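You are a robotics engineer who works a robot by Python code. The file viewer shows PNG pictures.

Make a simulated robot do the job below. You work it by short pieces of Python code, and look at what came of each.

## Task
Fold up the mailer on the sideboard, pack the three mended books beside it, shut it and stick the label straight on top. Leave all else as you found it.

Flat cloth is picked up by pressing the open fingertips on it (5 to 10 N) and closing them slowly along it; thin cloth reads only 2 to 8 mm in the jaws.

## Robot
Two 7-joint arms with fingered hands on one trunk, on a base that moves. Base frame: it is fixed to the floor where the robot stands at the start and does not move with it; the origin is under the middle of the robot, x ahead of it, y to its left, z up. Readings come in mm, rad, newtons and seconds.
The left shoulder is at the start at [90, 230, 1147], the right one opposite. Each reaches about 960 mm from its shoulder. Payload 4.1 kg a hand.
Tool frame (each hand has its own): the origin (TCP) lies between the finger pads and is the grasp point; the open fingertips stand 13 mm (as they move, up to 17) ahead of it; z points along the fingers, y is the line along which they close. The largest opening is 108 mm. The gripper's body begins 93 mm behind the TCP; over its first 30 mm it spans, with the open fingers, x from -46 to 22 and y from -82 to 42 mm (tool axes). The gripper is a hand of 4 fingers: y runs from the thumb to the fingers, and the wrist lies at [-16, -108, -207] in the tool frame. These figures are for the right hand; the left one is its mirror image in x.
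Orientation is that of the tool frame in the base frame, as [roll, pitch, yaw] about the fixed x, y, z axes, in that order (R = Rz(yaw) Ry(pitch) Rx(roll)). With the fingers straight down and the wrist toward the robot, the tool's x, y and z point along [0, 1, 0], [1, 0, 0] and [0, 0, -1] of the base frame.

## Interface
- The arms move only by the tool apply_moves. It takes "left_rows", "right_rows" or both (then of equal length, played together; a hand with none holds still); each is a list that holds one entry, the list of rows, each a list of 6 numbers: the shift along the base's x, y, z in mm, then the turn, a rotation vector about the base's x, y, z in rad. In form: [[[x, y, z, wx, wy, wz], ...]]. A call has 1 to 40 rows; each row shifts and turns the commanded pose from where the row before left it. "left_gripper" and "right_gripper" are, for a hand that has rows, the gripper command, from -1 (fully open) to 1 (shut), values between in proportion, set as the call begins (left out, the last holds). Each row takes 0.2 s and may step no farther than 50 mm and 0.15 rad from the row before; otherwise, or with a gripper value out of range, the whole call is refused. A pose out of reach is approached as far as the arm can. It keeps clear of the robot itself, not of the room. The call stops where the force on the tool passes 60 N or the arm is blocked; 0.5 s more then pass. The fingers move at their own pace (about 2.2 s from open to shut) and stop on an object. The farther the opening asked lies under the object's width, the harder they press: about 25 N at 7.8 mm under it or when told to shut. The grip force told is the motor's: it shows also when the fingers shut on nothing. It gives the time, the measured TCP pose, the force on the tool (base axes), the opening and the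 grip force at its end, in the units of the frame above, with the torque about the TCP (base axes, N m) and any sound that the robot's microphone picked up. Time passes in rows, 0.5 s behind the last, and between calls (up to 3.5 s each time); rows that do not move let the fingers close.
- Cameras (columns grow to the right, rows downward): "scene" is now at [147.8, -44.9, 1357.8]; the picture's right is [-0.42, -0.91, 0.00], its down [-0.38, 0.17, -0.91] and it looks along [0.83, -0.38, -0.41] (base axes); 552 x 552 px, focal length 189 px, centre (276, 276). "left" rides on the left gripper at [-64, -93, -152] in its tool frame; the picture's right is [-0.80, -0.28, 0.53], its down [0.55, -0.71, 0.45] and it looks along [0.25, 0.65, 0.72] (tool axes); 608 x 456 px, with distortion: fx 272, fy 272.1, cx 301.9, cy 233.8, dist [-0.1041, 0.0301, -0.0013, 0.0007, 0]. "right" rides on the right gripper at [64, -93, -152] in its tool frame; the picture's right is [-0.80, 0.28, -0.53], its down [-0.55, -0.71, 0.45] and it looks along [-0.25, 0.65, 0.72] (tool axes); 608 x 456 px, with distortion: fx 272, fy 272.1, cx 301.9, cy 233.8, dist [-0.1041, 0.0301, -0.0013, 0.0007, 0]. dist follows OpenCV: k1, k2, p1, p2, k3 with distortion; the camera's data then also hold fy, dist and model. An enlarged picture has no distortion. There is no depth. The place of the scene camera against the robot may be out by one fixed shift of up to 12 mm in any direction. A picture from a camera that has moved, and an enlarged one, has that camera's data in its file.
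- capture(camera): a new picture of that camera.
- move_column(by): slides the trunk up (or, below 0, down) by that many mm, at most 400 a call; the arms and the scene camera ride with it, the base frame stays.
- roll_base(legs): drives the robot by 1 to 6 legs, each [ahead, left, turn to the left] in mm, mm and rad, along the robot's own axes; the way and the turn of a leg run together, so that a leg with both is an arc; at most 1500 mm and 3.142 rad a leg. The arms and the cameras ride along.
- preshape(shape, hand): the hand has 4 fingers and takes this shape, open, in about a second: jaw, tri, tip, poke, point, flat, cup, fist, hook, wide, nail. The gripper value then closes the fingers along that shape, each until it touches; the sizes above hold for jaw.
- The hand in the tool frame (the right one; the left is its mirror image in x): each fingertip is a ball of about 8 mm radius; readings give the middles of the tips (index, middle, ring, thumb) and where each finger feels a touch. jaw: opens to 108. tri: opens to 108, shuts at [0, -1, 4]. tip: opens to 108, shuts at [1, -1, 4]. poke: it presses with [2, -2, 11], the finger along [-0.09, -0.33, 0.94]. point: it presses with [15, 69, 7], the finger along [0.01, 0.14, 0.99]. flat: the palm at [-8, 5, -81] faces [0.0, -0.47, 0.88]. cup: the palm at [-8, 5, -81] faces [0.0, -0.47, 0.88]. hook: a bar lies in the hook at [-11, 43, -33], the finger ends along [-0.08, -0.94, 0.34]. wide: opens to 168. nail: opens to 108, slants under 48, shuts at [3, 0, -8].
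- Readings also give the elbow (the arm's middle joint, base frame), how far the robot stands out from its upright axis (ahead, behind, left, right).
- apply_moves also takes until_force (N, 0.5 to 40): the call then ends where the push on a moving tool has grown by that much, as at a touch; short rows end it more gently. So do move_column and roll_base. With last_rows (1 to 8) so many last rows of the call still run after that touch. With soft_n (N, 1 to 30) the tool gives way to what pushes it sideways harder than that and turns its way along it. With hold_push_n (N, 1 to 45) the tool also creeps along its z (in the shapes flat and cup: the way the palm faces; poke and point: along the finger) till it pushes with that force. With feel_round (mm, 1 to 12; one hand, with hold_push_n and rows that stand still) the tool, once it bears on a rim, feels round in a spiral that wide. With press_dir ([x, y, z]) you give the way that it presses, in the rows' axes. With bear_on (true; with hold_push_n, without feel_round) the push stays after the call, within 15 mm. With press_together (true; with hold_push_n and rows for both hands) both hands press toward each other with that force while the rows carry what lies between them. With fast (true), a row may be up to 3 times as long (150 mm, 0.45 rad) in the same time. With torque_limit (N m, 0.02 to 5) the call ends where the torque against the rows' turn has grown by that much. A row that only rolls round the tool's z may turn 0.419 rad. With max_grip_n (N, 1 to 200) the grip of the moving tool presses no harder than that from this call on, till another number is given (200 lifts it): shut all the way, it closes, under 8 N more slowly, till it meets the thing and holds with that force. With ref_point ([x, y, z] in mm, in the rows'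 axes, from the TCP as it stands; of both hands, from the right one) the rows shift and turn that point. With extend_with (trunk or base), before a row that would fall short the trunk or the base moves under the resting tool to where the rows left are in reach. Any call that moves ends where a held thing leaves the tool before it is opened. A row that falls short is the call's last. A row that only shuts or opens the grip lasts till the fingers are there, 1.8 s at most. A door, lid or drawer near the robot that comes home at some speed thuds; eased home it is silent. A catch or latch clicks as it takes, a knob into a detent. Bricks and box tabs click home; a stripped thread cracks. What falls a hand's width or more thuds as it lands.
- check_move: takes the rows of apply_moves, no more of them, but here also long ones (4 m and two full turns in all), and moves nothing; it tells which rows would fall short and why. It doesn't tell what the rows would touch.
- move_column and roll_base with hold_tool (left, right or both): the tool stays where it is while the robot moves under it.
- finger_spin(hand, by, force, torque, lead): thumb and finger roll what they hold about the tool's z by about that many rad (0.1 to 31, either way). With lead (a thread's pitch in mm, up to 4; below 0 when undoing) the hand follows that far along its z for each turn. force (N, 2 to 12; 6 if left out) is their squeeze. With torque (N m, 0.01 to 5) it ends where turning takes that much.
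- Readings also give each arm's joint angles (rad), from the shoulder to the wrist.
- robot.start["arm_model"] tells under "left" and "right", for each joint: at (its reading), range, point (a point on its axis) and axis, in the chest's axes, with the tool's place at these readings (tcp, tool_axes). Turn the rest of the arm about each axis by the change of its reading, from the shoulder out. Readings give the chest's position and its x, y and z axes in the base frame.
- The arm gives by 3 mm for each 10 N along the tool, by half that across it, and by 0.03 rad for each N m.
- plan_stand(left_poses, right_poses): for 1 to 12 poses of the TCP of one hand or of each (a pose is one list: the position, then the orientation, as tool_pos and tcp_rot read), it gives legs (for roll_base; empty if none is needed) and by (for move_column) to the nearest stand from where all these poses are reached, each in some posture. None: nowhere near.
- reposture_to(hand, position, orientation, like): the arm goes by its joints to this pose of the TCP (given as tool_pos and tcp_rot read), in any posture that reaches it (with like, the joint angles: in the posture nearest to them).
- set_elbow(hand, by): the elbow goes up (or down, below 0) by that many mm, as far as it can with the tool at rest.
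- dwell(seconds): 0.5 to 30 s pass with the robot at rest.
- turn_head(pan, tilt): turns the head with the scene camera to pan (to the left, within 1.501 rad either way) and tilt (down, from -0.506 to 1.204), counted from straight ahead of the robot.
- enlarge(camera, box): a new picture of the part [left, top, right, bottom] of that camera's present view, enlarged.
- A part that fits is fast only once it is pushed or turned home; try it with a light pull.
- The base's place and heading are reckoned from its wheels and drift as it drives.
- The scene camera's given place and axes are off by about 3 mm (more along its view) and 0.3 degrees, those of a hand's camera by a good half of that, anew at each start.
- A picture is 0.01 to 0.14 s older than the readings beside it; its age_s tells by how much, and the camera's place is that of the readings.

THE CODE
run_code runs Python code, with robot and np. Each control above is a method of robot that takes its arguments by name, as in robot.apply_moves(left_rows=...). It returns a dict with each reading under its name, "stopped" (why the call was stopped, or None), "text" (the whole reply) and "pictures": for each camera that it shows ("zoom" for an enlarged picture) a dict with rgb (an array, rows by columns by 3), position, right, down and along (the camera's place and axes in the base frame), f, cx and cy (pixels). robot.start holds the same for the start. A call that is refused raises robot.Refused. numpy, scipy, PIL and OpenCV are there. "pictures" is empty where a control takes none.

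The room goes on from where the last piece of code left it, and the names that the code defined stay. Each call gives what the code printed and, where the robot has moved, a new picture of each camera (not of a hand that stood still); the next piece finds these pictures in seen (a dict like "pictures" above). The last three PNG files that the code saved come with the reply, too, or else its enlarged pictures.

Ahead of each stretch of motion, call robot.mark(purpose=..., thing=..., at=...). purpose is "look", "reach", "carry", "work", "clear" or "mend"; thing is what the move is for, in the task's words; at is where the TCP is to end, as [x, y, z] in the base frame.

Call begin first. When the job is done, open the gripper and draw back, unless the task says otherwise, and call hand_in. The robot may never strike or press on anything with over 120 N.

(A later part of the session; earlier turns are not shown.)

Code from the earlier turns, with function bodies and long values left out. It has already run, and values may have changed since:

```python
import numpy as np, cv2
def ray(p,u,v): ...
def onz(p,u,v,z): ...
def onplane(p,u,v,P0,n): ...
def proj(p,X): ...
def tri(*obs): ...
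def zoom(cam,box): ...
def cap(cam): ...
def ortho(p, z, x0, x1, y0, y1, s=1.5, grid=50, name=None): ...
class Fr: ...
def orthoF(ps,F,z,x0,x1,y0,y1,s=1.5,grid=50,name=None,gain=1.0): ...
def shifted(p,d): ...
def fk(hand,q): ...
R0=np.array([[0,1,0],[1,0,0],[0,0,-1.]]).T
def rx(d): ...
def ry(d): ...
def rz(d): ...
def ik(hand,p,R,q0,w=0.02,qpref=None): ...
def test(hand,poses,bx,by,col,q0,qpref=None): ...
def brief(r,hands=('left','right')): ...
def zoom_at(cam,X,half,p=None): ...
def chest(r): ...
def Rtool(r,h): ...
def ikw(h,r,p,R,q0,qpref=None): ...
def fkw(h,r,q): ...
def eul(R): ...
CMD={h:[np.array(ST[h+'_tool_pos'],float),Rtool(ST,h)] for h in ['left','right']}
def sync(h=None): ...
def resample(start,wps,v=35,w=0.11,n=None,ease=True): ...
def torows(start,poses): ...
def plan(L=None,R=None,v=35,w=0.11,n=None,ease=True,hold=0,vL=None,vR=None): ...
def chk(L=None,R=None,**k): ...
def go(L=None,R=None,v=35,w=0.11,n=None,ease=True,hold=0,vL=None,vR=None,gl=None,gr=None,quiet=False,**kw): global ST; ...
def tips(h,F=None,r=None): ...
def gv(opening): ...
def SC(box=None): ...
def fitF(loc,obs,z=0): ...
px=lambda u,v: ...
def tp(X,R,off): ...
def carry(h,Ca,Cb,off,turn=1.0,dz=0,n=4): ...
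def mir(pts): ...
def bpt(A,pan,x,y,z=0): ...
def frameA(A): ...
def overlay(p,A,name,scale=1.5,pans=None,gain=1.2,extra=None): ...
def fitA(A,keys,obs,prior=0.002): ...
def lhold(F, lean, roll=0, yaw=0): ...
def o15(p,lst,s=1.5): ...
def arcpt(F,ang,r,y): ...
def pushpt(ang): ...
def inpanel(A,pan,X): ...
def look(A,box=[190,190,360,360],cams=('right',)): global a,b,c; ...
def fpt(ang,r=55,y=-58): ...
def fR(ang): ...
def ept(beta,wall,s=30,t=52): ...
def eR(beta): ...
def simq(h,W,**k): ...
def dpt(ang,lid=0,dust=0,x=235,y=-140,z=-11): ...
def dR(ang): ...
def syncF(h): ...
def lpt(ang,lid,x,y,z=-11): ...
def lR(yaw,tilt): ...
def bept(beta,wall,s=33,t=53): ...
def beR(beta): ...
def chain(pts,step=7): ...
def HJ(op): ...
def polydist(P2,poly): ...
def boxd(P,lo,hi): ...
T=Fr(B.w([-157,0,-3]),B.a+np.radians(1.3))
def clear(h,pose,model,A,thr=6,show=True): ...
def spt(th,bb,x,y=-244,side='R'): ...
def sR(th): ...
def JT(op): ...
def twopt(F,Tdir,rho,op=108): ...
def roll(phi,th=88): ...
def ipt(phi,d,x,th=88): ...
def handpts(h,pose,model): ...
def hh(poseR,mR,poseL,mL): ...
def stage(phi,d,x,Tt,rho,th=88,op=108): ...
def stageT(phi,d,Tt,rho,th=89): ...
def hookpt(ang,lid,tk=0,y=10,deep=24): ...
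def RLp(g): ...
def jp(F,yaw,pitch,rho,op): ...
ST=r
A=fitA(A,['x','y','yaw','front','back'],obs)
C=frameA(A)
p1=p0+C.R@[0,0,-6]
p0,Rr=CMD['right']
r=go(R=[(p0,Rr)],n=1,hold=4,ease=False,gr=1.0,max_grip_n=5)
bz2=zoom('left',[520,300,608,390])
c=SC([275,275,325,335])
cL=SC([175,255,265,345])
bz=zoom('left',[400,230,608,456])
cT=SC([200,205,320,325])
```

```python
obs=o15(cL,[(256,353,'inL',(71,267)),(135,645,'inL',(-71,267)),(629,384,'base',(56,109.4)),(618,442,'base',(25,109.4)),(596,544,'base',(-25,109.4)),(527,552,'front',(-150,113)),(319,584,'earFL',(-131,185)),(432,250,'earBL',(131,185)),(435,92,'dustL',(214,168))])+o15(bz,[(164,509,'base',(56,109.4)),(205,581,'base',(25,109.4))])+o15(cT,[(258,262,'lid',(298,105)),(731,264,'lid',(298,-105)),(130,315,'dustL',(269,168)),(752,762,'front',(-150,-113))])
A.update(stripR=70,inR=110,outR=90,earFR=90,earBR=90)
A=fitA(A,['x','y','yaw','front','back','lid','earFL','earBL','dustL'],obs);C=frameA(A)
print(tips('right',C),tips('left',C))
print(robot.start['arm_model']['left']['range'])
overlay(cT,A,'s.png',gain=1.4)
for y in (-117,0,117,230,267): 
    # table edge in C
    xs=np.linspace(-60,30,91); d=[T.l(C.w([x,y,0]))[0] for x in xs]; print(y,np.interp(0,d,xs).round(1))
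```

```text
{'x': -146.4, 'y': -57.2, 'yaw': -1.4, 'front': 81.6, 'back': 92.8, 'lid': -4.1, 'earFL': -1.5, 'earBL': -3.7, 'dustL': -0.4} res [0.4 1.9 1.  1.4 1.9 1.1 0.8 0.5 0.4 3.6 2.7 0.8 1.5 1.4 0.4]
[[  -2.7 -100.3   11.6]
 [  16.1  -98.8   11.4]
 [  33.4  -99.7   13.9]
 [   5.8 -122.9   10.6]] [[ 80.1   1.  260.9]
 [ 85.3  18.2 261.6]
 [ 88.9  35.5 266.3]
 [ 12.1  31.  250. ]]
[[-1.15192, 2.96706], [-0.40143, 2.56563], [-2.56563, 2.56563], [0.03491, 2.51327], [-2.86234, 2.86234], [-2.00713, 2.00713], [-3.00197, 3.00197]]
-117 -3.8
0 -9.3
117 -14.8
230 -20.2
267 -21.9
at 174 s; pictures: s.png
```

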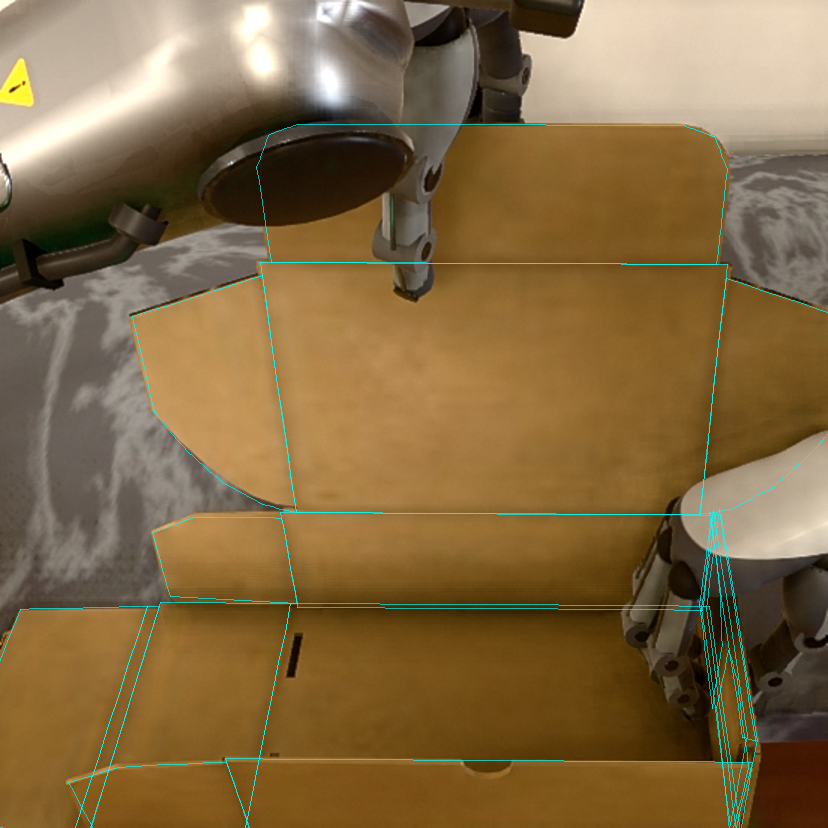

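```python
def simchain(h,start,W,q=None,v=35,show=8):
    ps=resample(start,W,v);q=np.array(ST[h+'_joint angles']) if q is None else q;out=[]
    for p,R in ps:
        q,e,an,pts=ikw(h,ST,p,R,q);out.append((q,e,an,pts))
    for q_,e,an,pts in out[::max(1,len(out)//show)]+out[-1:]: print(np.round(q_,2).tolist(),round(e,1),'elb',C.l(pts[3]).round(),'wr',C.l(pts[5]).round())
    return q
Rn=C.R@R0
def lp(th,phi=0,pitch=55,d=38,x=-52,yaw=0):
    a={**A,'outL':th,'stripL':phi*0.45,'inL':phi*0.55}
    return (bpt(a,'inL',x,197+d,-1.5),C.R@rx(th+phi)@rz(yaw)@ry(-pitch)@R0)
W1=[(C.w([55,150,265]),Rn),(C.w([10,225,170]),Rn),(C.w([0,215,30]),Rn),(C.w([0,178,30]),Rn),(C.w([0,90,40]),Rn),(C.w([0,100,110]),Rn)]
q=simchain('left',CMD['left'],W1)
for pitch in (45,55,65):
    print('pitch',pitch)
    W2=[(C.w([-110,235,70]),C.R@ry(-pitch*.7)@R0),(lp(0,pitch=pitch)[0]+C.R@[-45,0,0],lp(0,pitch=pitch)[1]),lp(0,pitch=pitch)]
    q2=simchain('left',W1[-1],W2,q,show=2)
    W3=[lp(t,pitch=pitch) for t in range(10,91,10)]+[lp(90,20,pitch=pitch),lp(90,40,pitch=pitch)]
    q3=simchain('left',W2[-1],W3,q2,show=4)
```

```text
[1.24, 0.63, -0.73, 2.09, 0.81, -1.81, 1.09] 0.0 elb [-145.  349.  255.] wr [-84.  74. 450.]
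[1.21, 0.72, -0.65, 2.08, 0.9, -1.88, 1.11] 0.0 elb [-160.  384.  258.] wr [-68. 126. 463.]
[1.15, 0.81, -0.58, 2.08, 0.96, -1.91, 1.11] 0.0 elb [-181.  420.  253.] wr [-59. 176. 460.]
[0.98, 0.89, -0.55, 2.2, 0.92, -1.85, 1.1] 0.0 elb [-220.  461.  217.] wr [-82. 214. 411.]
[0.81, 0.94, -0.54, 2.27, 0.84, -1.76, 1.08] 0.0 elb [-261.  487.  184.] wr [-100.  240.  357.]
[0.69, 0.92, -0.63, 2.27, 0.68, -1.67, 1.08] 0.0 elb [-284.  487.  146.] wr [-105.  235.  291.]
[0.63, 0.86, -0.71, 2.24, 0.54, -1.61, 1.1] 0.0 elb [-296.  476.  115.] wr [-108.  218.  237.]
[0.72, 0.72, -0.81, 2.22, 0.49, -1.72, 1.18] 0.0 elb [-256.  426.  104.] wr [-108.  152.  242.]
[0.82, 0.63, -0.83, 2.21, 0.5, -1.82, 1.22] 0.0 elb [-224.  389.  110.] wr [-108.  109.  268.]
[0.89, 0.64, -0.75, 2.24, 0.61, -1.91, 1.22] 0.0 elb [-207.  388.  135.] wr [-108.  116.  317.]
[0.89, 0.64, -0.75, 2.24, 0.61, -1.91, 1.22] 0.0 elb [-207.  388.  135.] wr [-108.  116.  317.]
pitch 45
[0.84, 0.68, -0.76, 2.31, 0.54, -1.89, 1.22] 0.0 elb [-221.  404.  128.] wr [-129.  129.  308.]
[0.24, 1.23, -1.02, 2.49, -0.57, -1.2, 1.64] 20.7 elb [-443.  570.  160.] wr [-306.  265.  152.]
[0.24, 1.07, -1.06, 2.21, -0.84, -1.12, 1.77] 0.0 elb [-434.  541.  108.] wr [-275.  251.   68.]
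[0.26, 1.07, -1.07, 2.23, -0.82, -1.15, 1.7] 0.0 elb [-429.  541.  109.] wr [-275.  247.   75.]
[0.5, 0.99, -1.23, 2.37, -0.7, -1.49, 1.03] 0.0 elb [-354.  513.  111.] wr [-275.  189.  131.]
[0.74, 0.78, -1.41, 2.35, -0.7, -1.8, 0.44] 0.0 elb [-268.  441.  105.] wr [-275.  110.  149.]
[0.91, 0.6, -1.6, 2.21, -0.7, -1.98, 0.0] 0.0 elb [-210.  369.  114.] wr [-275.   42.  125.]
[0.95, 0.55, -1.72, 2.09, -0.75, -1.99, -0.42] 0.0 elb [-201.  350.  115.] wr [-275.   27.   79.]
[0.95, 0.55, -1.74, 2.08, -0.75, -1.99, -0.46] 0.0 elb [-200.  349.  116.] wr [-275.   27.   75.]
pitch 55
[0.85, 0.67, -0.76, 2.3, 0.55, -1.89, 1.22] 0.0 elb [-219.  401.  129.] wr [-127.  126.  308.]
[0.13, 1.1, -0.89, 2.49, -0.64, -1.2, 1.5] 13.9 elb [-465.  549.  110.] wr [-315.  253.  147.]
[0.1, 0.97, -0.91, 2.09, -1.13, -1.01, 1.87] 0.0 elb [-472.  522.   68.] wr [-284.  251.   29.]
[0.11, 0.98, -0.92, 2.11, -1.11, -1.02, 1.8] 0.0 elb [-468.  523.   71.] wr [-284.  249.   36.]
[0.3, 0.98, -1.06, 2.29, -0.94, -1.22, 1.08] 0.0 elb [-410.  519.   85.] wr [-284.  211.   98.]
[0.53, 0.84, -1.25, 2.35, -0.84, -1.46, 0.4] 0.0 elb [-330.  472.   78.] wr [-284.  146.  132.]
[0.71, 0.68, -1.43, 2.28, -0.8, -1.66, -0.13] 0.0 elb [-266.  410.   78.] wr [-284.   81.  129.]
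[0.82, 0.64, -1.59, 2.2, -0.76, -1.76, -0.54] 0.0 elb [-235.  389.   95.] wr [-284.   59.  103.]
[0.83, 0.63, -1.61, 2.2, -0.76, -1.77, -0.57] 0.0 elb [-233.  387.   97.] wr [-284.   57.  100.]
pitch 65
[0.85, 0.67, -0.76, 2.3, 0.54, -1.89, 1.23] 0.0 elb [-218.  401.  129.] wr [-127.  125.  308.]
[0.11, 0.95, -0.83, 2.49, -0.62, -1.22, 1.34] 8.8 elb [-465.  517.   64.] wr [-309.  235.  151.]
[0.02, 0.88, -0.8, 1.97, -1.44, -0.95, 2.06] 0.0 elb [-496.  502.   42.] wr [-285.  251.  -12.]
[0.02, 0.88, -0.8, 1.97, -1.44, -0.95, 2.06] 0.0 elb [-496.  502.   42.] wr [-285.  251.  -12.]
[0.02, 0.89, -0.81, 1.99, -1.42, -0.95, 2.0] 0.0 elb [-494.  504.   44.] wr [-285.  251.   -5.]
[0.14, 0.96, -0.89, 2.18, -1.21, -0.95, 1.25] 0.0 elb [-457.  518.   67.] wr [-285.  234.   65.]
[0.37, 0.91, -1.1, 2.32, -0.96, -1.12, 0.46] 0.0 elb [-384.  498.   72.] wr [-285.  183.  115.]
[0.59, 0.77, -1.31, 2.34, -0.8, -1.36, -0.17] 0.0 elb [-309.  449.   71.] wr [-285.  122.  133.]
[0.73, 0.72, -1.47, 2.31, -0.69, -1.55, -0.63] 0.0 elb [-266.  422.   88.] wr [-285.   91.  128.]
[0.74, 0.71, -1.49, 2.31, -0.68, -1.57, -0.67] 0.0 elb [-262.  419.   90.] wr [-285.   88.  127.]
at 174 s; pictures: none, as the robot has not moved
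```

```python
sync('left')
pL,RL=CMD['left']
W=[(pL+C.R@[7,25,3],RL),(C.w([52,140,262]),Rn),(C.w([25,210,215]),Rn),(C.w([-2,228,120]),Rn)]
for p in resample(CMD['left'],W,40)[1:]: clear('left',p,HJ(58),A,thr=5)
robot.mark(purpose='reach',thing='mailer: left ears',at=W[-1][0].tolist())
r=go(L=W,R=[tuple(CMD['right'])],v=38,gr=1.0,max_grip_n=20)
if not r['stopped']:
    r=robot.preshape(shape='wide',hand='left');ST=r;brief(r,('left',));print(r['left_fingertips'],tips('left',C))
look(A,box=[170,200,330,360],cams=('left',))
```

```text
[ 53.  67. 262.] [('index', 'tuck', 3)]
[ 53.  99. 262.] [('index', 'tuck', 4)]
[ 52. 130. 262.] []
[ 44. 160. 249.] []
[ 33. 189. 229.] []
[ 22. 212. 206.] []
[ 13. 218. 172.] []
[  3. 225. 137.] []
[ -2. 228. 120.] []
t 177.6 stopped: None
left pos [-144.6  169.3  121.2] F [-0.4  0.   0.7] open 58.1 grip 0.1 jaw q [0.846, 1.115, -0.749, 2.327, 0.843, -1.559, 1.215] elb [-422.  473.  233.]
right pos [-142.5 -171.4   12.7] F [ 0.9 -0.3  0.4] open 10.8 grip 20.2 jaw q [1.478, 1.002, -1.625, 1.866, 2.066, -0.6, -0.721] elb [-344. -522.  363.]
  > right_touch: [[9.0, 7.4, 2.9], [-8.8, 6.5, 2.2], [-26.9, 7.1, -0.3], [0.8, -1.8, 2.4]]
  > left joints allow a turn about the tool's z of: [4.189, -1.571]
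  > right joints allow a turn about the tool's z of: [0.175, -2.793]
   err left [-1.8 -1.5  1.2] 0.3
   err right [-1.1  0.5  1.2] 0.5
t 178.5 stopped: None
left pos [-144.   169.3  120.8] F [0.1 0.5 0.3] open 166.9 grip 0.0 wide q [0.846, 1.115, -0.749, 2.327, 0.843, -1.559, 1.215] elb [-425.  469.  228.]
  > right_touch: [[8.1, 6.9, 2.9], [-8.9, 7.0, 1.9], [-27.8, 6.6, -1.3], [1.4, -2.2, 1.9]]
[[-9.0, 89.6, -18.0], [8.6, 91.3, -17.7], [28.9, 87.1, -17.4], [10.7, -88.5, -15.2]] [[ 86.5 217.3 138.7]
 [ 88.3 234.9 138.3]
 [ 84.1 255.2 138. ]
 [-91.5 237.5 136.1]]
at 178 s; pictures: scene, left, s.png, l.png
```

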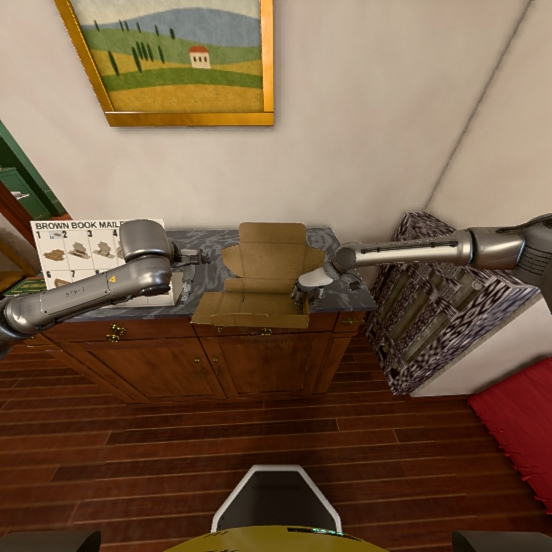

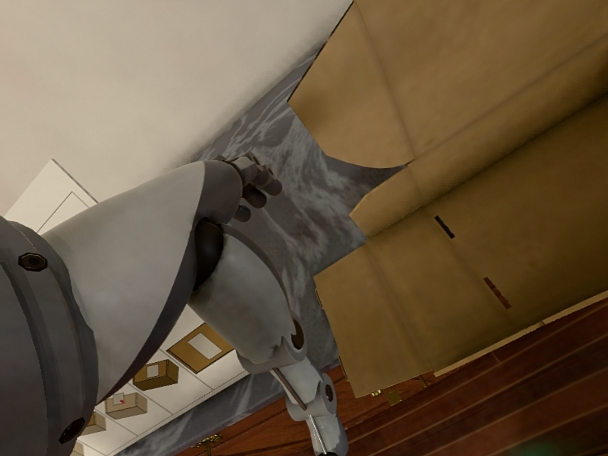

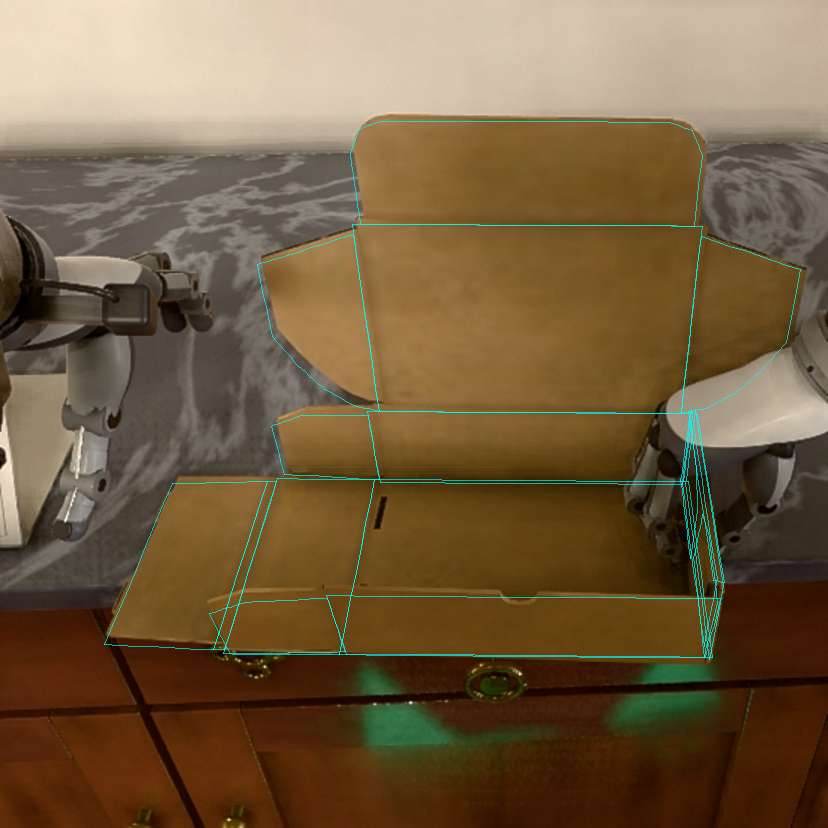

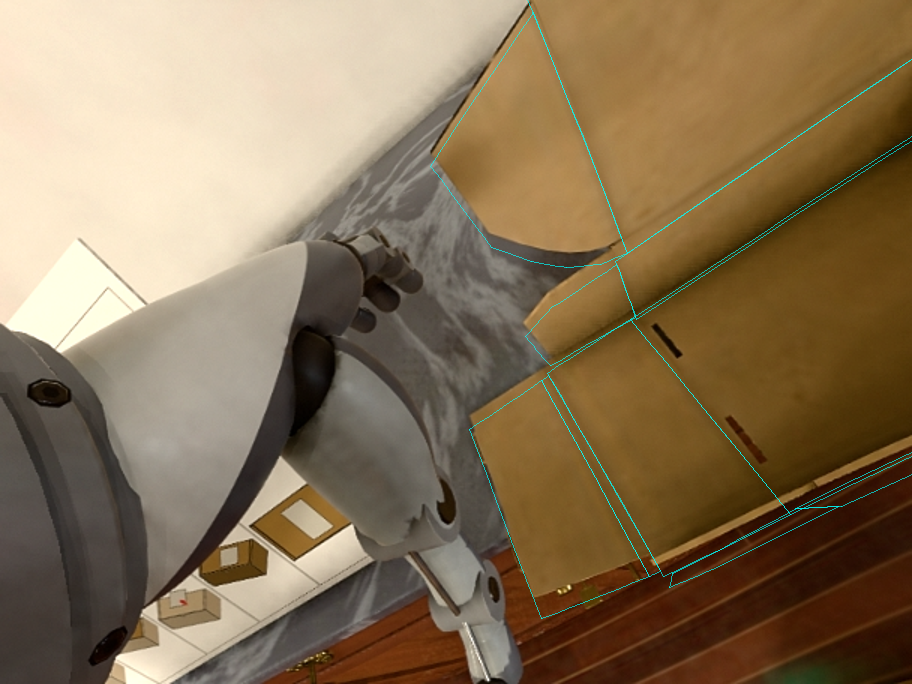

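```python
bz=zoom('left',[290,130,590,410]); overlay(bz,A,'l.png',pans=[],gain=1.6)
cL=SC([175,255,265,345]); overlay(cL,A,'s.png',pans=[],gain=1.6)
```

```text
at 178 s; pictures: l.png, s.png
```

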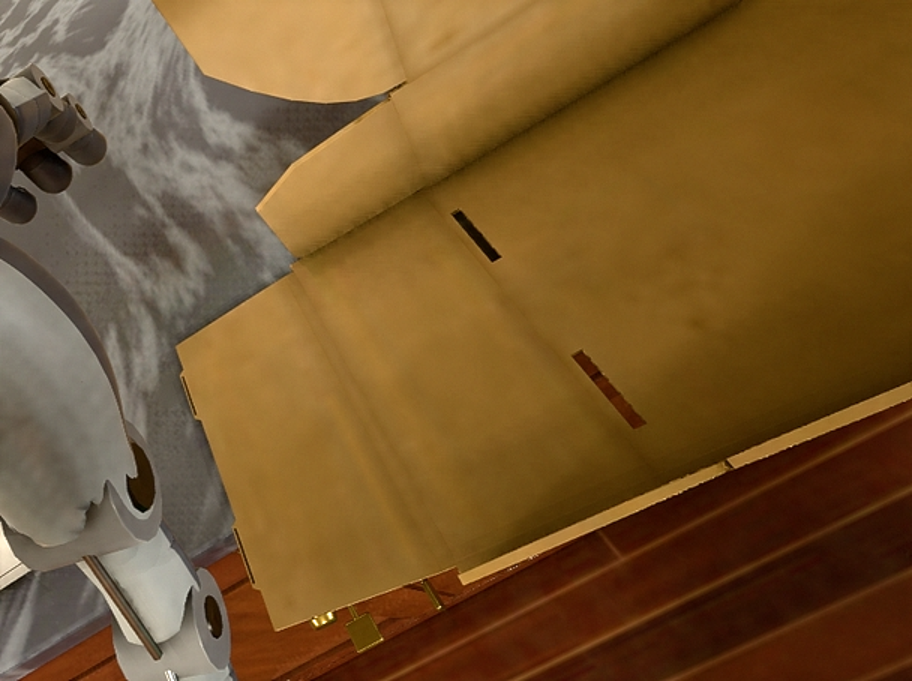

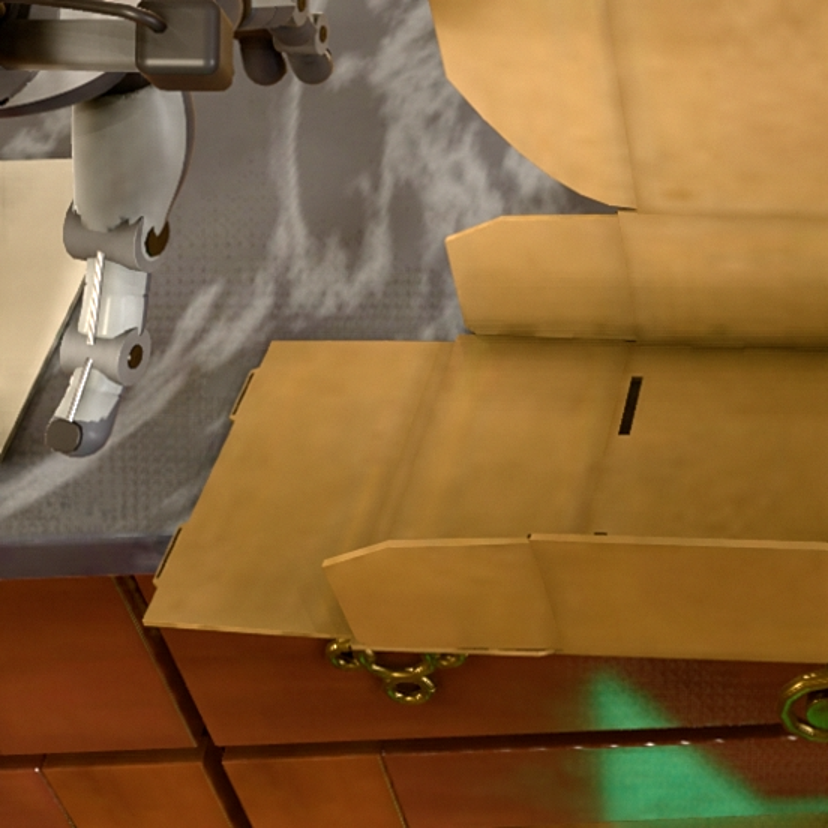

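```python
oS=o15(cL,[(272,341,'inL',(71,267)),(144,622,'inL',(-71,267)),(637,377,'base',(56,109.4)),(625,435,'base',(25,109.4)),(601,533,'base',(-25,109.4)),(529,537,'front',(-150,113)),(323,566,'earFL',(-131,185)),(446,240,'earBL',(131,185)),(449,78,'dustL',(214,168))])
oH=o15(bz,[(176,347,'inL',(71,267)),(275,630,'inL',(-71,267)),(456,211,'base',(56,109.4)),(497,259,'base',(25,109.4)),(577,352,'base',(-25,109.4)),(641,427,'base',(-56,109.4)),(256,208,'earBL',(131,185)),(457,570,'earFL',(-131,185)),(724,460,'front',(-150,113)),(203,73,'dustL',(214,168))])
A2=fitA(A,['x','y','yaw','front','back','lid','earFL','earBL'],oS+oH)
A3=fitA(A,['x','y','yaw','front','back','lid','earFL','earBL','z','pitch','roll'],oS+oH)
A4=fitA(A,['x','y','yaw','front','back','lid','earFL','earBL'],oH)
for a_ in (A2,A3,A4):
    print([C.l(bpt(a_,*k)).round(1) for k in (('earFL',-120,175,-3),('earBL',120,175,-3),('earFL',-140,165,-3),('earBL',140,165,-3))])
```

```text
{'x': -144.1, 'y': -57.8, 'yaw': -3.2, 'front': 84.3, 'back': 90.2, 'lid': -1.2, 'earFL': -0.6, 'earBL': -3.1} res [2.1 2.2 1.8 2.3 1.8 2.7 3.7 2.  1.7 2.  3.1 1.2 1.2 1.8 1.  2.1 3.3 2.1 1.4]
{'x': -143.3, 'y': -57.7, 'yaw': -3.3, 'front': 85.3, 'back': 89.1, 'lid': -1.6, 'earFL': -0.6, 'earBL': -3.2, 'z': -1.5, 'pitch': 0.9, 'roll': -0.4} res [2.2 2.  1.7 1.8 1.3 1.7 3.  2.  1.5 1.2 1.8 1.3 1.4 2.  1.3 2.1 2.6 2.1 1.7]
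{'x': -142.9, 'y': -58.7, 'yaw': -3.3, 'front': 84.9, 'back': 91.6, 'lid': -4.9, 'earFL': 0.2, 'earBL': -4.5} res [1.2 1.4 0.3 0.3 0.5 0.5 0.1 0.5 0.6 0.9]
[array([-75.6, 177. ,  41.1]), array([ 89.5, 171.6,  41.5]), array([-77.8, 167. ,  61. ]), array([ 88.5, 161.7,  61.5])]
[array([-74.3, 177.5,  37.2]), array([ 90.9, 171.9,  40. ]), array([-76.5, 167.7,  57.1]), array([ 90. , 162. ,  60.1])]
[array([-72.7, 176.2,  41.2]), array([ 91.4, 170.5,  41.7]), array([-74.9, 166.3,  61.1]), array([ 89.8, 160.5,  61.6])]
at 178 s; pictures: none, as the robot has not moved
```

```python
A={**A4,'x':-143.2,'y':-58.4,'back':91,'lid':-3};C=frameA(A)
print([C.l(bpt(A,*k)).round(1) for k in (('earFL',-120,175,-3),('earBL',120,175,-3))],tips('right',C))
def Rl(yaw): return C.R@rz(yaw)@R0
W=[(C.w([10,212,50]),Rl(-4)),(C.w([10,192,26]),Rl(-5)),(C.w([7,182,24]),Rl(-4)),(C.w([-8,181,24]),Rl(-1)),(C.w([-8,174,24]),Rl(3)),(C.w([-3,168,24]),Rl(6))]
wt=np.array([[-9,89.6,-18],[8.6,91.3,-17.7],[28.9,87.1,-17.4],[10.7,-88.5,-15.2]])
for p,R in W: print(C.l(wt@R.T+p).round()[[0,3]].tolist())
```

```text
[array([-82.1, 175. ,  41.2]), array([ 82.6, 174.7,  41.6])] [[  -0.3 -101.6    9.9]
 [  16.2 -101.2   10.6]
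 [  35.1 -100.4   12.9]
 [   7.1 -120.9    9.9]]
[[99.0, 197.0, 68.0], [-78.0, 229.0, 65.0]]
[[98.0, 175.0, 44.0], [-77.0, 210.0, 41.0]]
[[96.0, 167.0, 42.0], [-81.0, 199.0, 39.0]]
[[81.0, 170.0, 42.0], [-96.0, 193.0, 39.0]]
[[82.0, 170.0, 42.0], [-97.0, 180.0, 39.0]]
[[87.0, 168.0, 42.0], [-92.0, 169.0, 39.0]]
at 178 s; pictures: none, as the robot has not moved
```

```python
W=[(C.w([9,212,50]),Rl(-4)),(C.w([8,192,26]),Rl(-5)),(C.w([5,183,24]),Rl(-4)),(C.w([-5,181,24]),Rl(-1)),(C.w([-5,174,24]),Rl(3)),(C.w([-2,168,24]),Rl(6))]
robot.mark(purpose='reach',thing='mailer: left ears',at=W[-1][0].tolist())
r=go(L=W,v=[28,16,9,8,7,7])
print(tips('left',C),r.get('left_touch'))
look(A,box=[170,230,300,360],cams=('left',))
```

```text
t 181.0 stopped: None
left pos [-136.4  111.6   24.9] F [-0.   6.9  0.6] open 168.1 grip 0.0 wide q [0.763, 0.876, -0.909, 2.224, 0.536, -1.599, 1.311] elb [-401.  417.  146.]
  > left_touch: [[-17.9, 43.7, -85.1], -, -, [3.0, -85.6, -19.3]]
  > right_touch: [[7.9, 5.3, 3.7], [-9.5, 6.6, 0.9], [-28.0, 9.0, 0.2], [1.3, -3.7, 2.6]]
  > left joints allow a turn about the tool's z of: [4.363, -1.396]
   err left [-0.9  2.1  0.9] 0.7
[[ 88.3 169.9  43.4]
 [ 87.6 188.5  43.4]
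 [ 85.9 206.9  47.4]
 [-93.4 172.7  41.4]] [[-17.9, 43.7, -85.1], None, None, [3.0, -85.6, -19.3]]
at 181 s; pictures: scene, left, s.png, l.png
```

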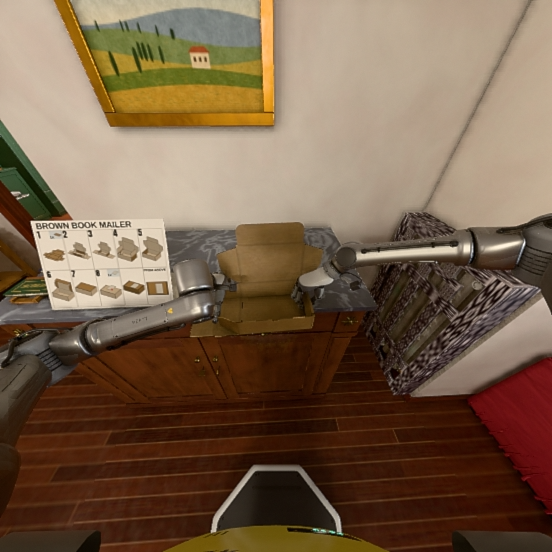

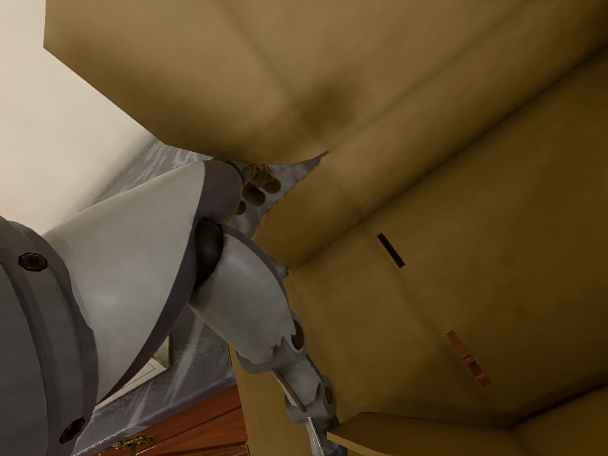

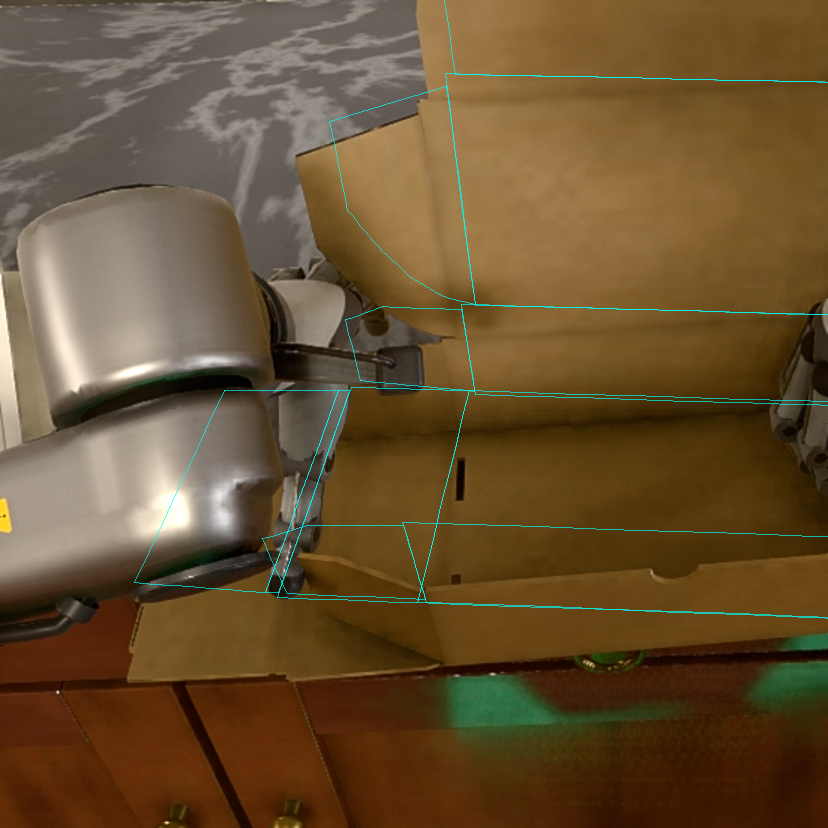

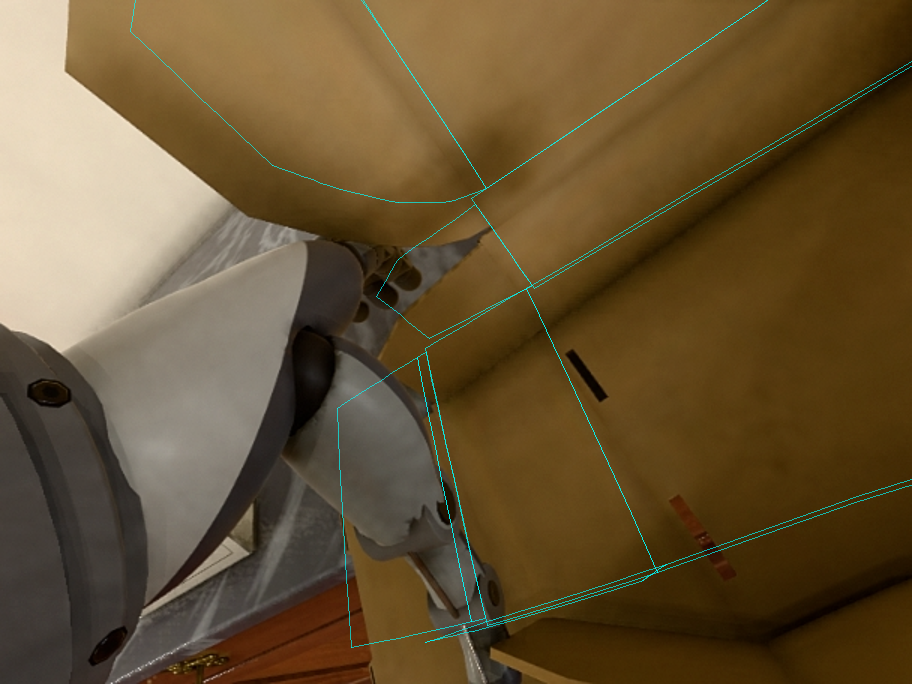

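```python
cL=SC([180,262,270,352]); overlay(cL,A,'s.png',pans=[],gain=1.6)
bz=zoom('left',[230,130,560,456]); overlay(bz,A,'l.png',pans=[],gain=2.0)
cT=SC([200,205,335,340]); overlay(cT,A,'r.png',pans=[],gain=1.4)
print(ST['text'])
```

```text
t: 181.0
left_tool_pos: [548.4, -165.1, 1038.9]
left_tcp_rot: [-3.138, 0.009, 1.929]
left_contact_force: [-2.2, 6.5, 0.6]
left_wrist_torque: [-0.28, -0.03, -0.31]
left_opening: 168.1
left_grasp_force: 0.0
left_shape: wide
left_fingertips: [[-9.1, 90.8, -18.7], [9.4, 91.9, -18.9], [27.9, 91.9, -23.1], [11.2, -89.8, -16.3]]
left_touch: [[-17.9, 43.7, -85.1], -, -, [3.0, -85.6, -19.3]]
left_joint angles: [0.763, 0.876, -0.909, 2.224, 0.536, -1.599, 1.311]
left_elbow: [201.2, 41.9, 1160.4]
right_tool_pos: [632.2, -437.5, 1026.1]
right_tcp_rot: [3.087, -0.001, -2.851]
right_contact_force: [2.3, -4.0, 1.2]
right_wrist_torque: [-0.01, -0.04, 0.2]
right_opening: 11.6
right_grasp_force: 20.4
right_shape: jaw
right_fingertips: [[9.0, 10.7, 3.8], [-8.8, 11.8, 2.3], [-27.6, 14.1, -0.2], [1.0, -10.0, 1.7]]
right_touch: [[7.9, 5.3, 3.7], [-9.5, 6.6, 0.9], [-28.0, 9.0, 0.2], [1.3, -3.7, 2.6]]
right_joint angles: [1.477, 1.004, -1.623, 1.864, 2.068, -0.606, -0.728]
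right_elbow: [551.8, -833.6, 1370.4]
left joints allow a turn about the tool's z of: [4.363, -1.396]
trunk travel left (down, up): [-822.0, 118.0]
robot x, y, heading: [29.9, -520.6, 0.302]
stands out: [706.0, 289.0, 561.0, 535.0]
chest position: [35.1, -518.4, 1317.7]
chest axes: [[0.9536, 0.3009, -0.0039], [-0.3009, 0.9536, -0.0004], [0.0036, 0.0016, 1.0]]
head pan, tilt: [-0.002, 0.7]
at 181 s; pictures: s.png, l.png, r.png
```

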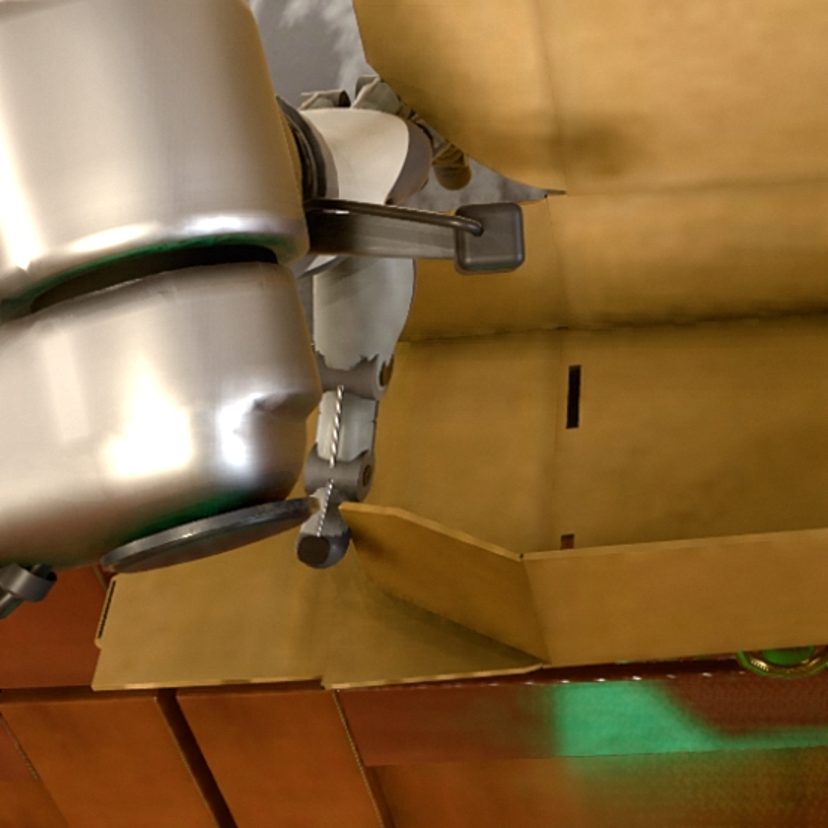

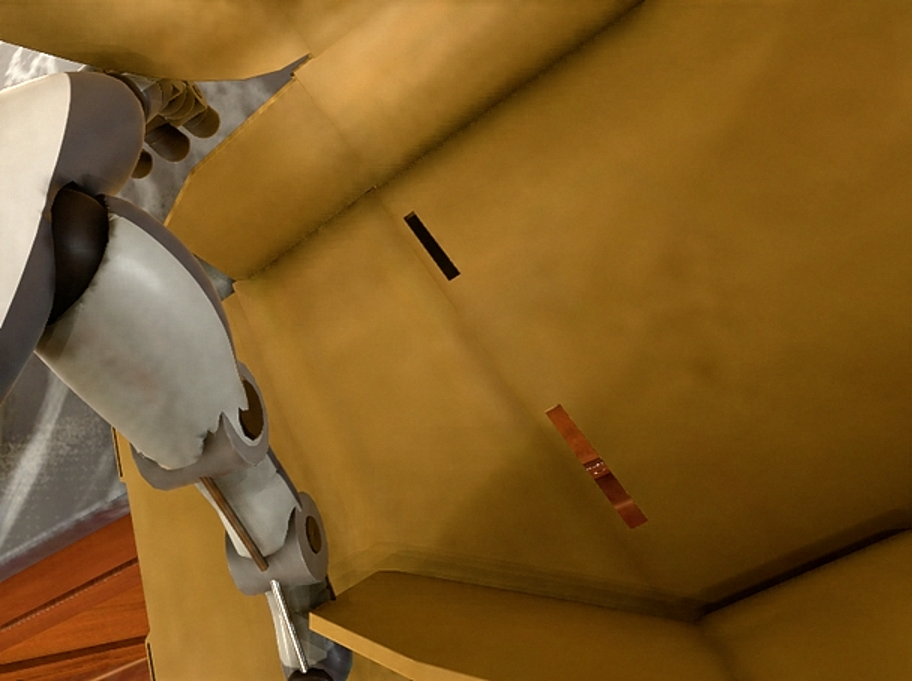

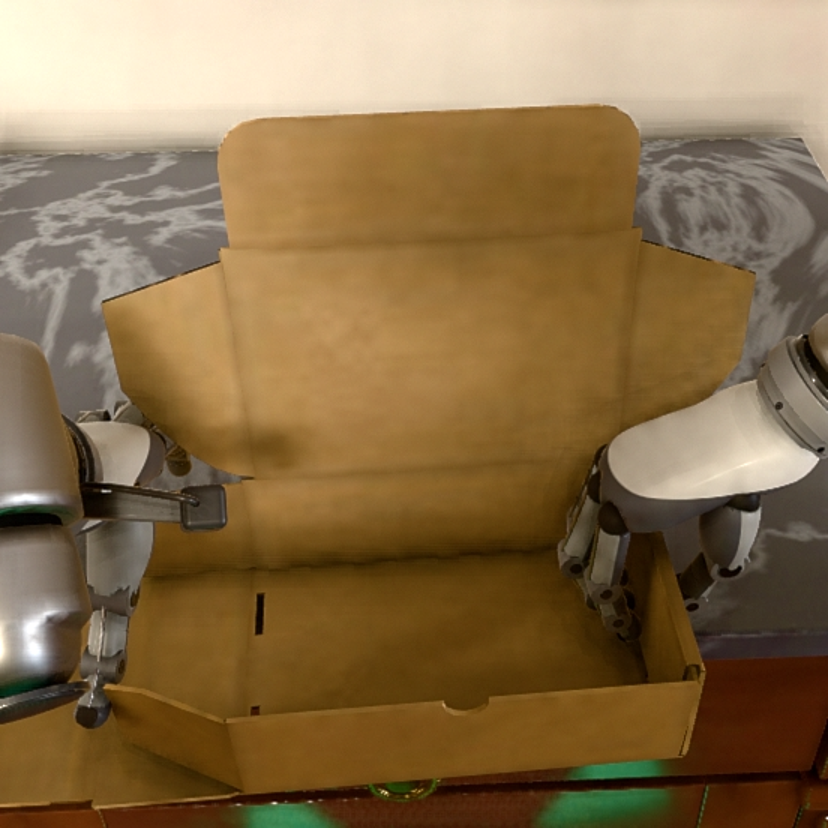

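```python
oS=o15(cL,[(93,686,'inL',(-71,267)),(574,366,'base',(56,109.4)),(573,428,'base',(25,109.4)),(568,535,'base',(-25,109.4)),(523,556,'front',(-150,113)),(340,507,'earFL',(-131,185)),(366,62,'dustL',(214,168))])+o15(cT,[(220,248,'lid',(298,105)),(641,229,'lid',(298,-105)),(699,683,'front',(-150,-113)),(103,302,'dustL',(269,168))])
oH=o15(bz,[(409,214,'base',(56,109.4)),(454,278,'base',(25,109.4)),(552,408,'base',(-25,109.4)),(639,525,'base',(-56,109.4)),(310,616,'earFL',(-131,185)),(190,175,'earBL',(144,160)),(237,281,'earBL',(80,185)),(297,76,'back',(151,113))])
A0=dict(A);C0=C
A=fitA({**A,'yaw':5,'earFL':30},['x','y','yaw','front','back','lid','earFL','earBL','dustL'],oS+oH+oH);C=frameA(A)
print(tips('left',C),C.l(ST['left_tool_pos']));print(tips('right',C))
print(C.l(np.array(ST['left_touch'][0])@Rtool(ST,'left').T+ST['left_tool_pos']),C.l(np.array(ST['left_touch'][3])@Rtool(ST,'left').T+ST['left_tool_pos']))
print([C.l(bpt(A,*k)).round(1) for k in (('earFL',-120,185,-3),('earBL',120,185,-3),('dustL',190,155))])
for y in (-117,0,117,230,267): 
    xs=np.linspace(-60,60,121); d=[T.l(C.w([x,y,0]))[0] for x in xs]; print(y,np.interp(0,d,xs).round(1))
overlay(cT,A,'s.png',gain=1.4)
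```

```text
{'x': -159.0, 'y': -62.0, 'yaw': 4.9, 'front': 80.8, 'back': 89.3, 'lid': -2.8, 'earFL': 30.5, 'earBL': -2.0, 'dustL': -3.9} res [2.2 1.2 1.7 2.  0.5 4.2 2.2 1.5 1.9 1.4 1.6 1.6 0.3 1.2 0.9 2.1 0.7 0.7 1.5 1.6 0.3 1.2 0.9 2.1 0.7 0.7 1.5]
[[127.7 157.8  43.4]
 [129.7 176.3  43.4]
 [130.5 194.8  47.4]
 [-51.8 186.5  41.4]] [ 37.3 171.   24.9]
[[  -0.6 -100.5    8.9]
 [  17.2 -101.5   10.4]
 [  36.1 -101.5   13. ]
 [   4.9 -122.1    9.9]]
[ 80.5 151.8 110. ] [-47.9 178.2  44.5]
[array([-49.1, 175.8,  46.6]), array([ 81.5, 184.9,  41.4]), array([ 82.2, 155. , 111.3])]
-117 -3.9
0 3.4
117 10.8
230 17.9
267 20.2
at 181 s; pictures: s.png
```

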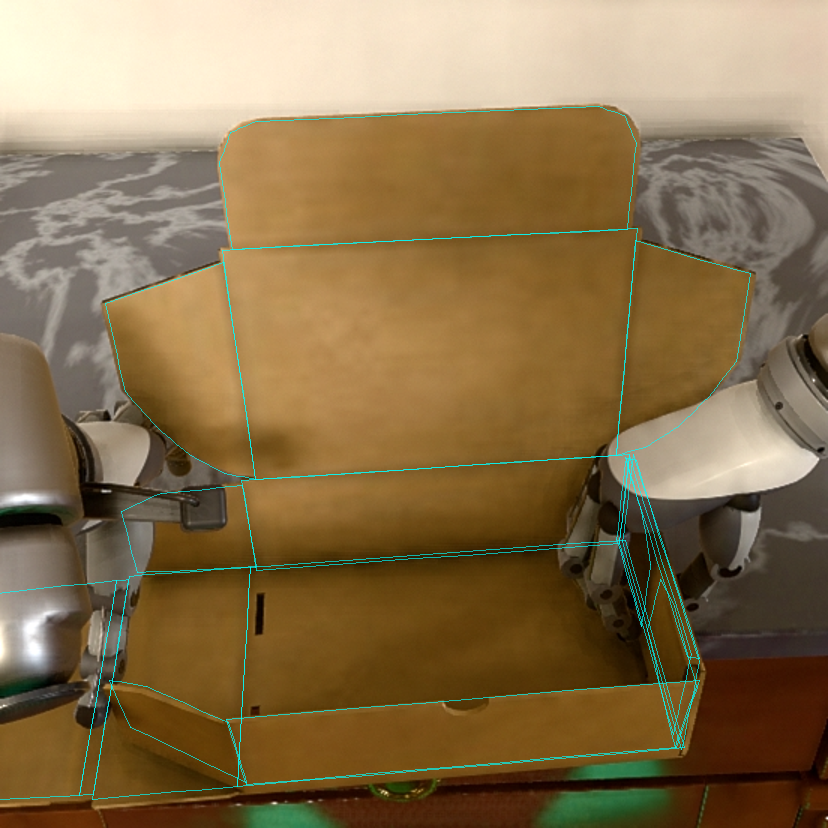

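```python
syncF('left')
W=[(C.w([36,180,25]),Rl(-2)),(C.w([6,182,25]),Rl(2)),(C.w([0,168,25]),Rl(6))]
for p,R in W: print(C.l(wt@R.T+p).round()[[0,3]].tolist())
robot.mark(purpose='mend',thing='mailer: left ears',at=W[-1][0].tolist())
r=go(L=W,v=[8,14,9])
print(tips('left',C),r.get('left_touch'))
look(A,box=[170,230,300,360],cams=('left',))
```

```text
[[125.0, 168.0, 43.0], [-52.0, 194.0, 40.0]]
[[96.0, 176.0, 43.0], [-83.0, 190.0, 40.0]]
[[90.0, 168.0, 43.0], [-89.0, 169.0, 40.0]]
t 183.0 stopped: None
left pos [-171.2  107.    24.6] F [-0.7  7.6  1.5] open 168.1 grip 0.1 wide q [0.754, 0.838, -0.935, 2.325, 0.485, -1.801, 1.494] elb [-398.  406.  132.]
  > left_touch: [[-17.6, 43.6, -84.6], -, -, [3.3, -85.6, -19.8]]
  > right_touch: [[6.7, 2.0, 2.5], [-11.4, 7.6, 1.2], [-28.7, 12.5, 0.4], [2.5, -5.9, 2.8]]
  > left joints allow a turn about the tool's z of: [4.712, -1.222]
   err left [ 2.1  1.6 -0.4] 0.3
[[ 93.5 169.7  43.3]
 [ 92.7 188.2  43.4]
 [ 90.9 206.6  47.5]
 [-89.2 171.5  42.1]] [[-17.6, 43.6, -84.6], None, None, [3.3, -85.6, -19.8]]
at 183 s; pictures: scene, left, s.png, l.png
```

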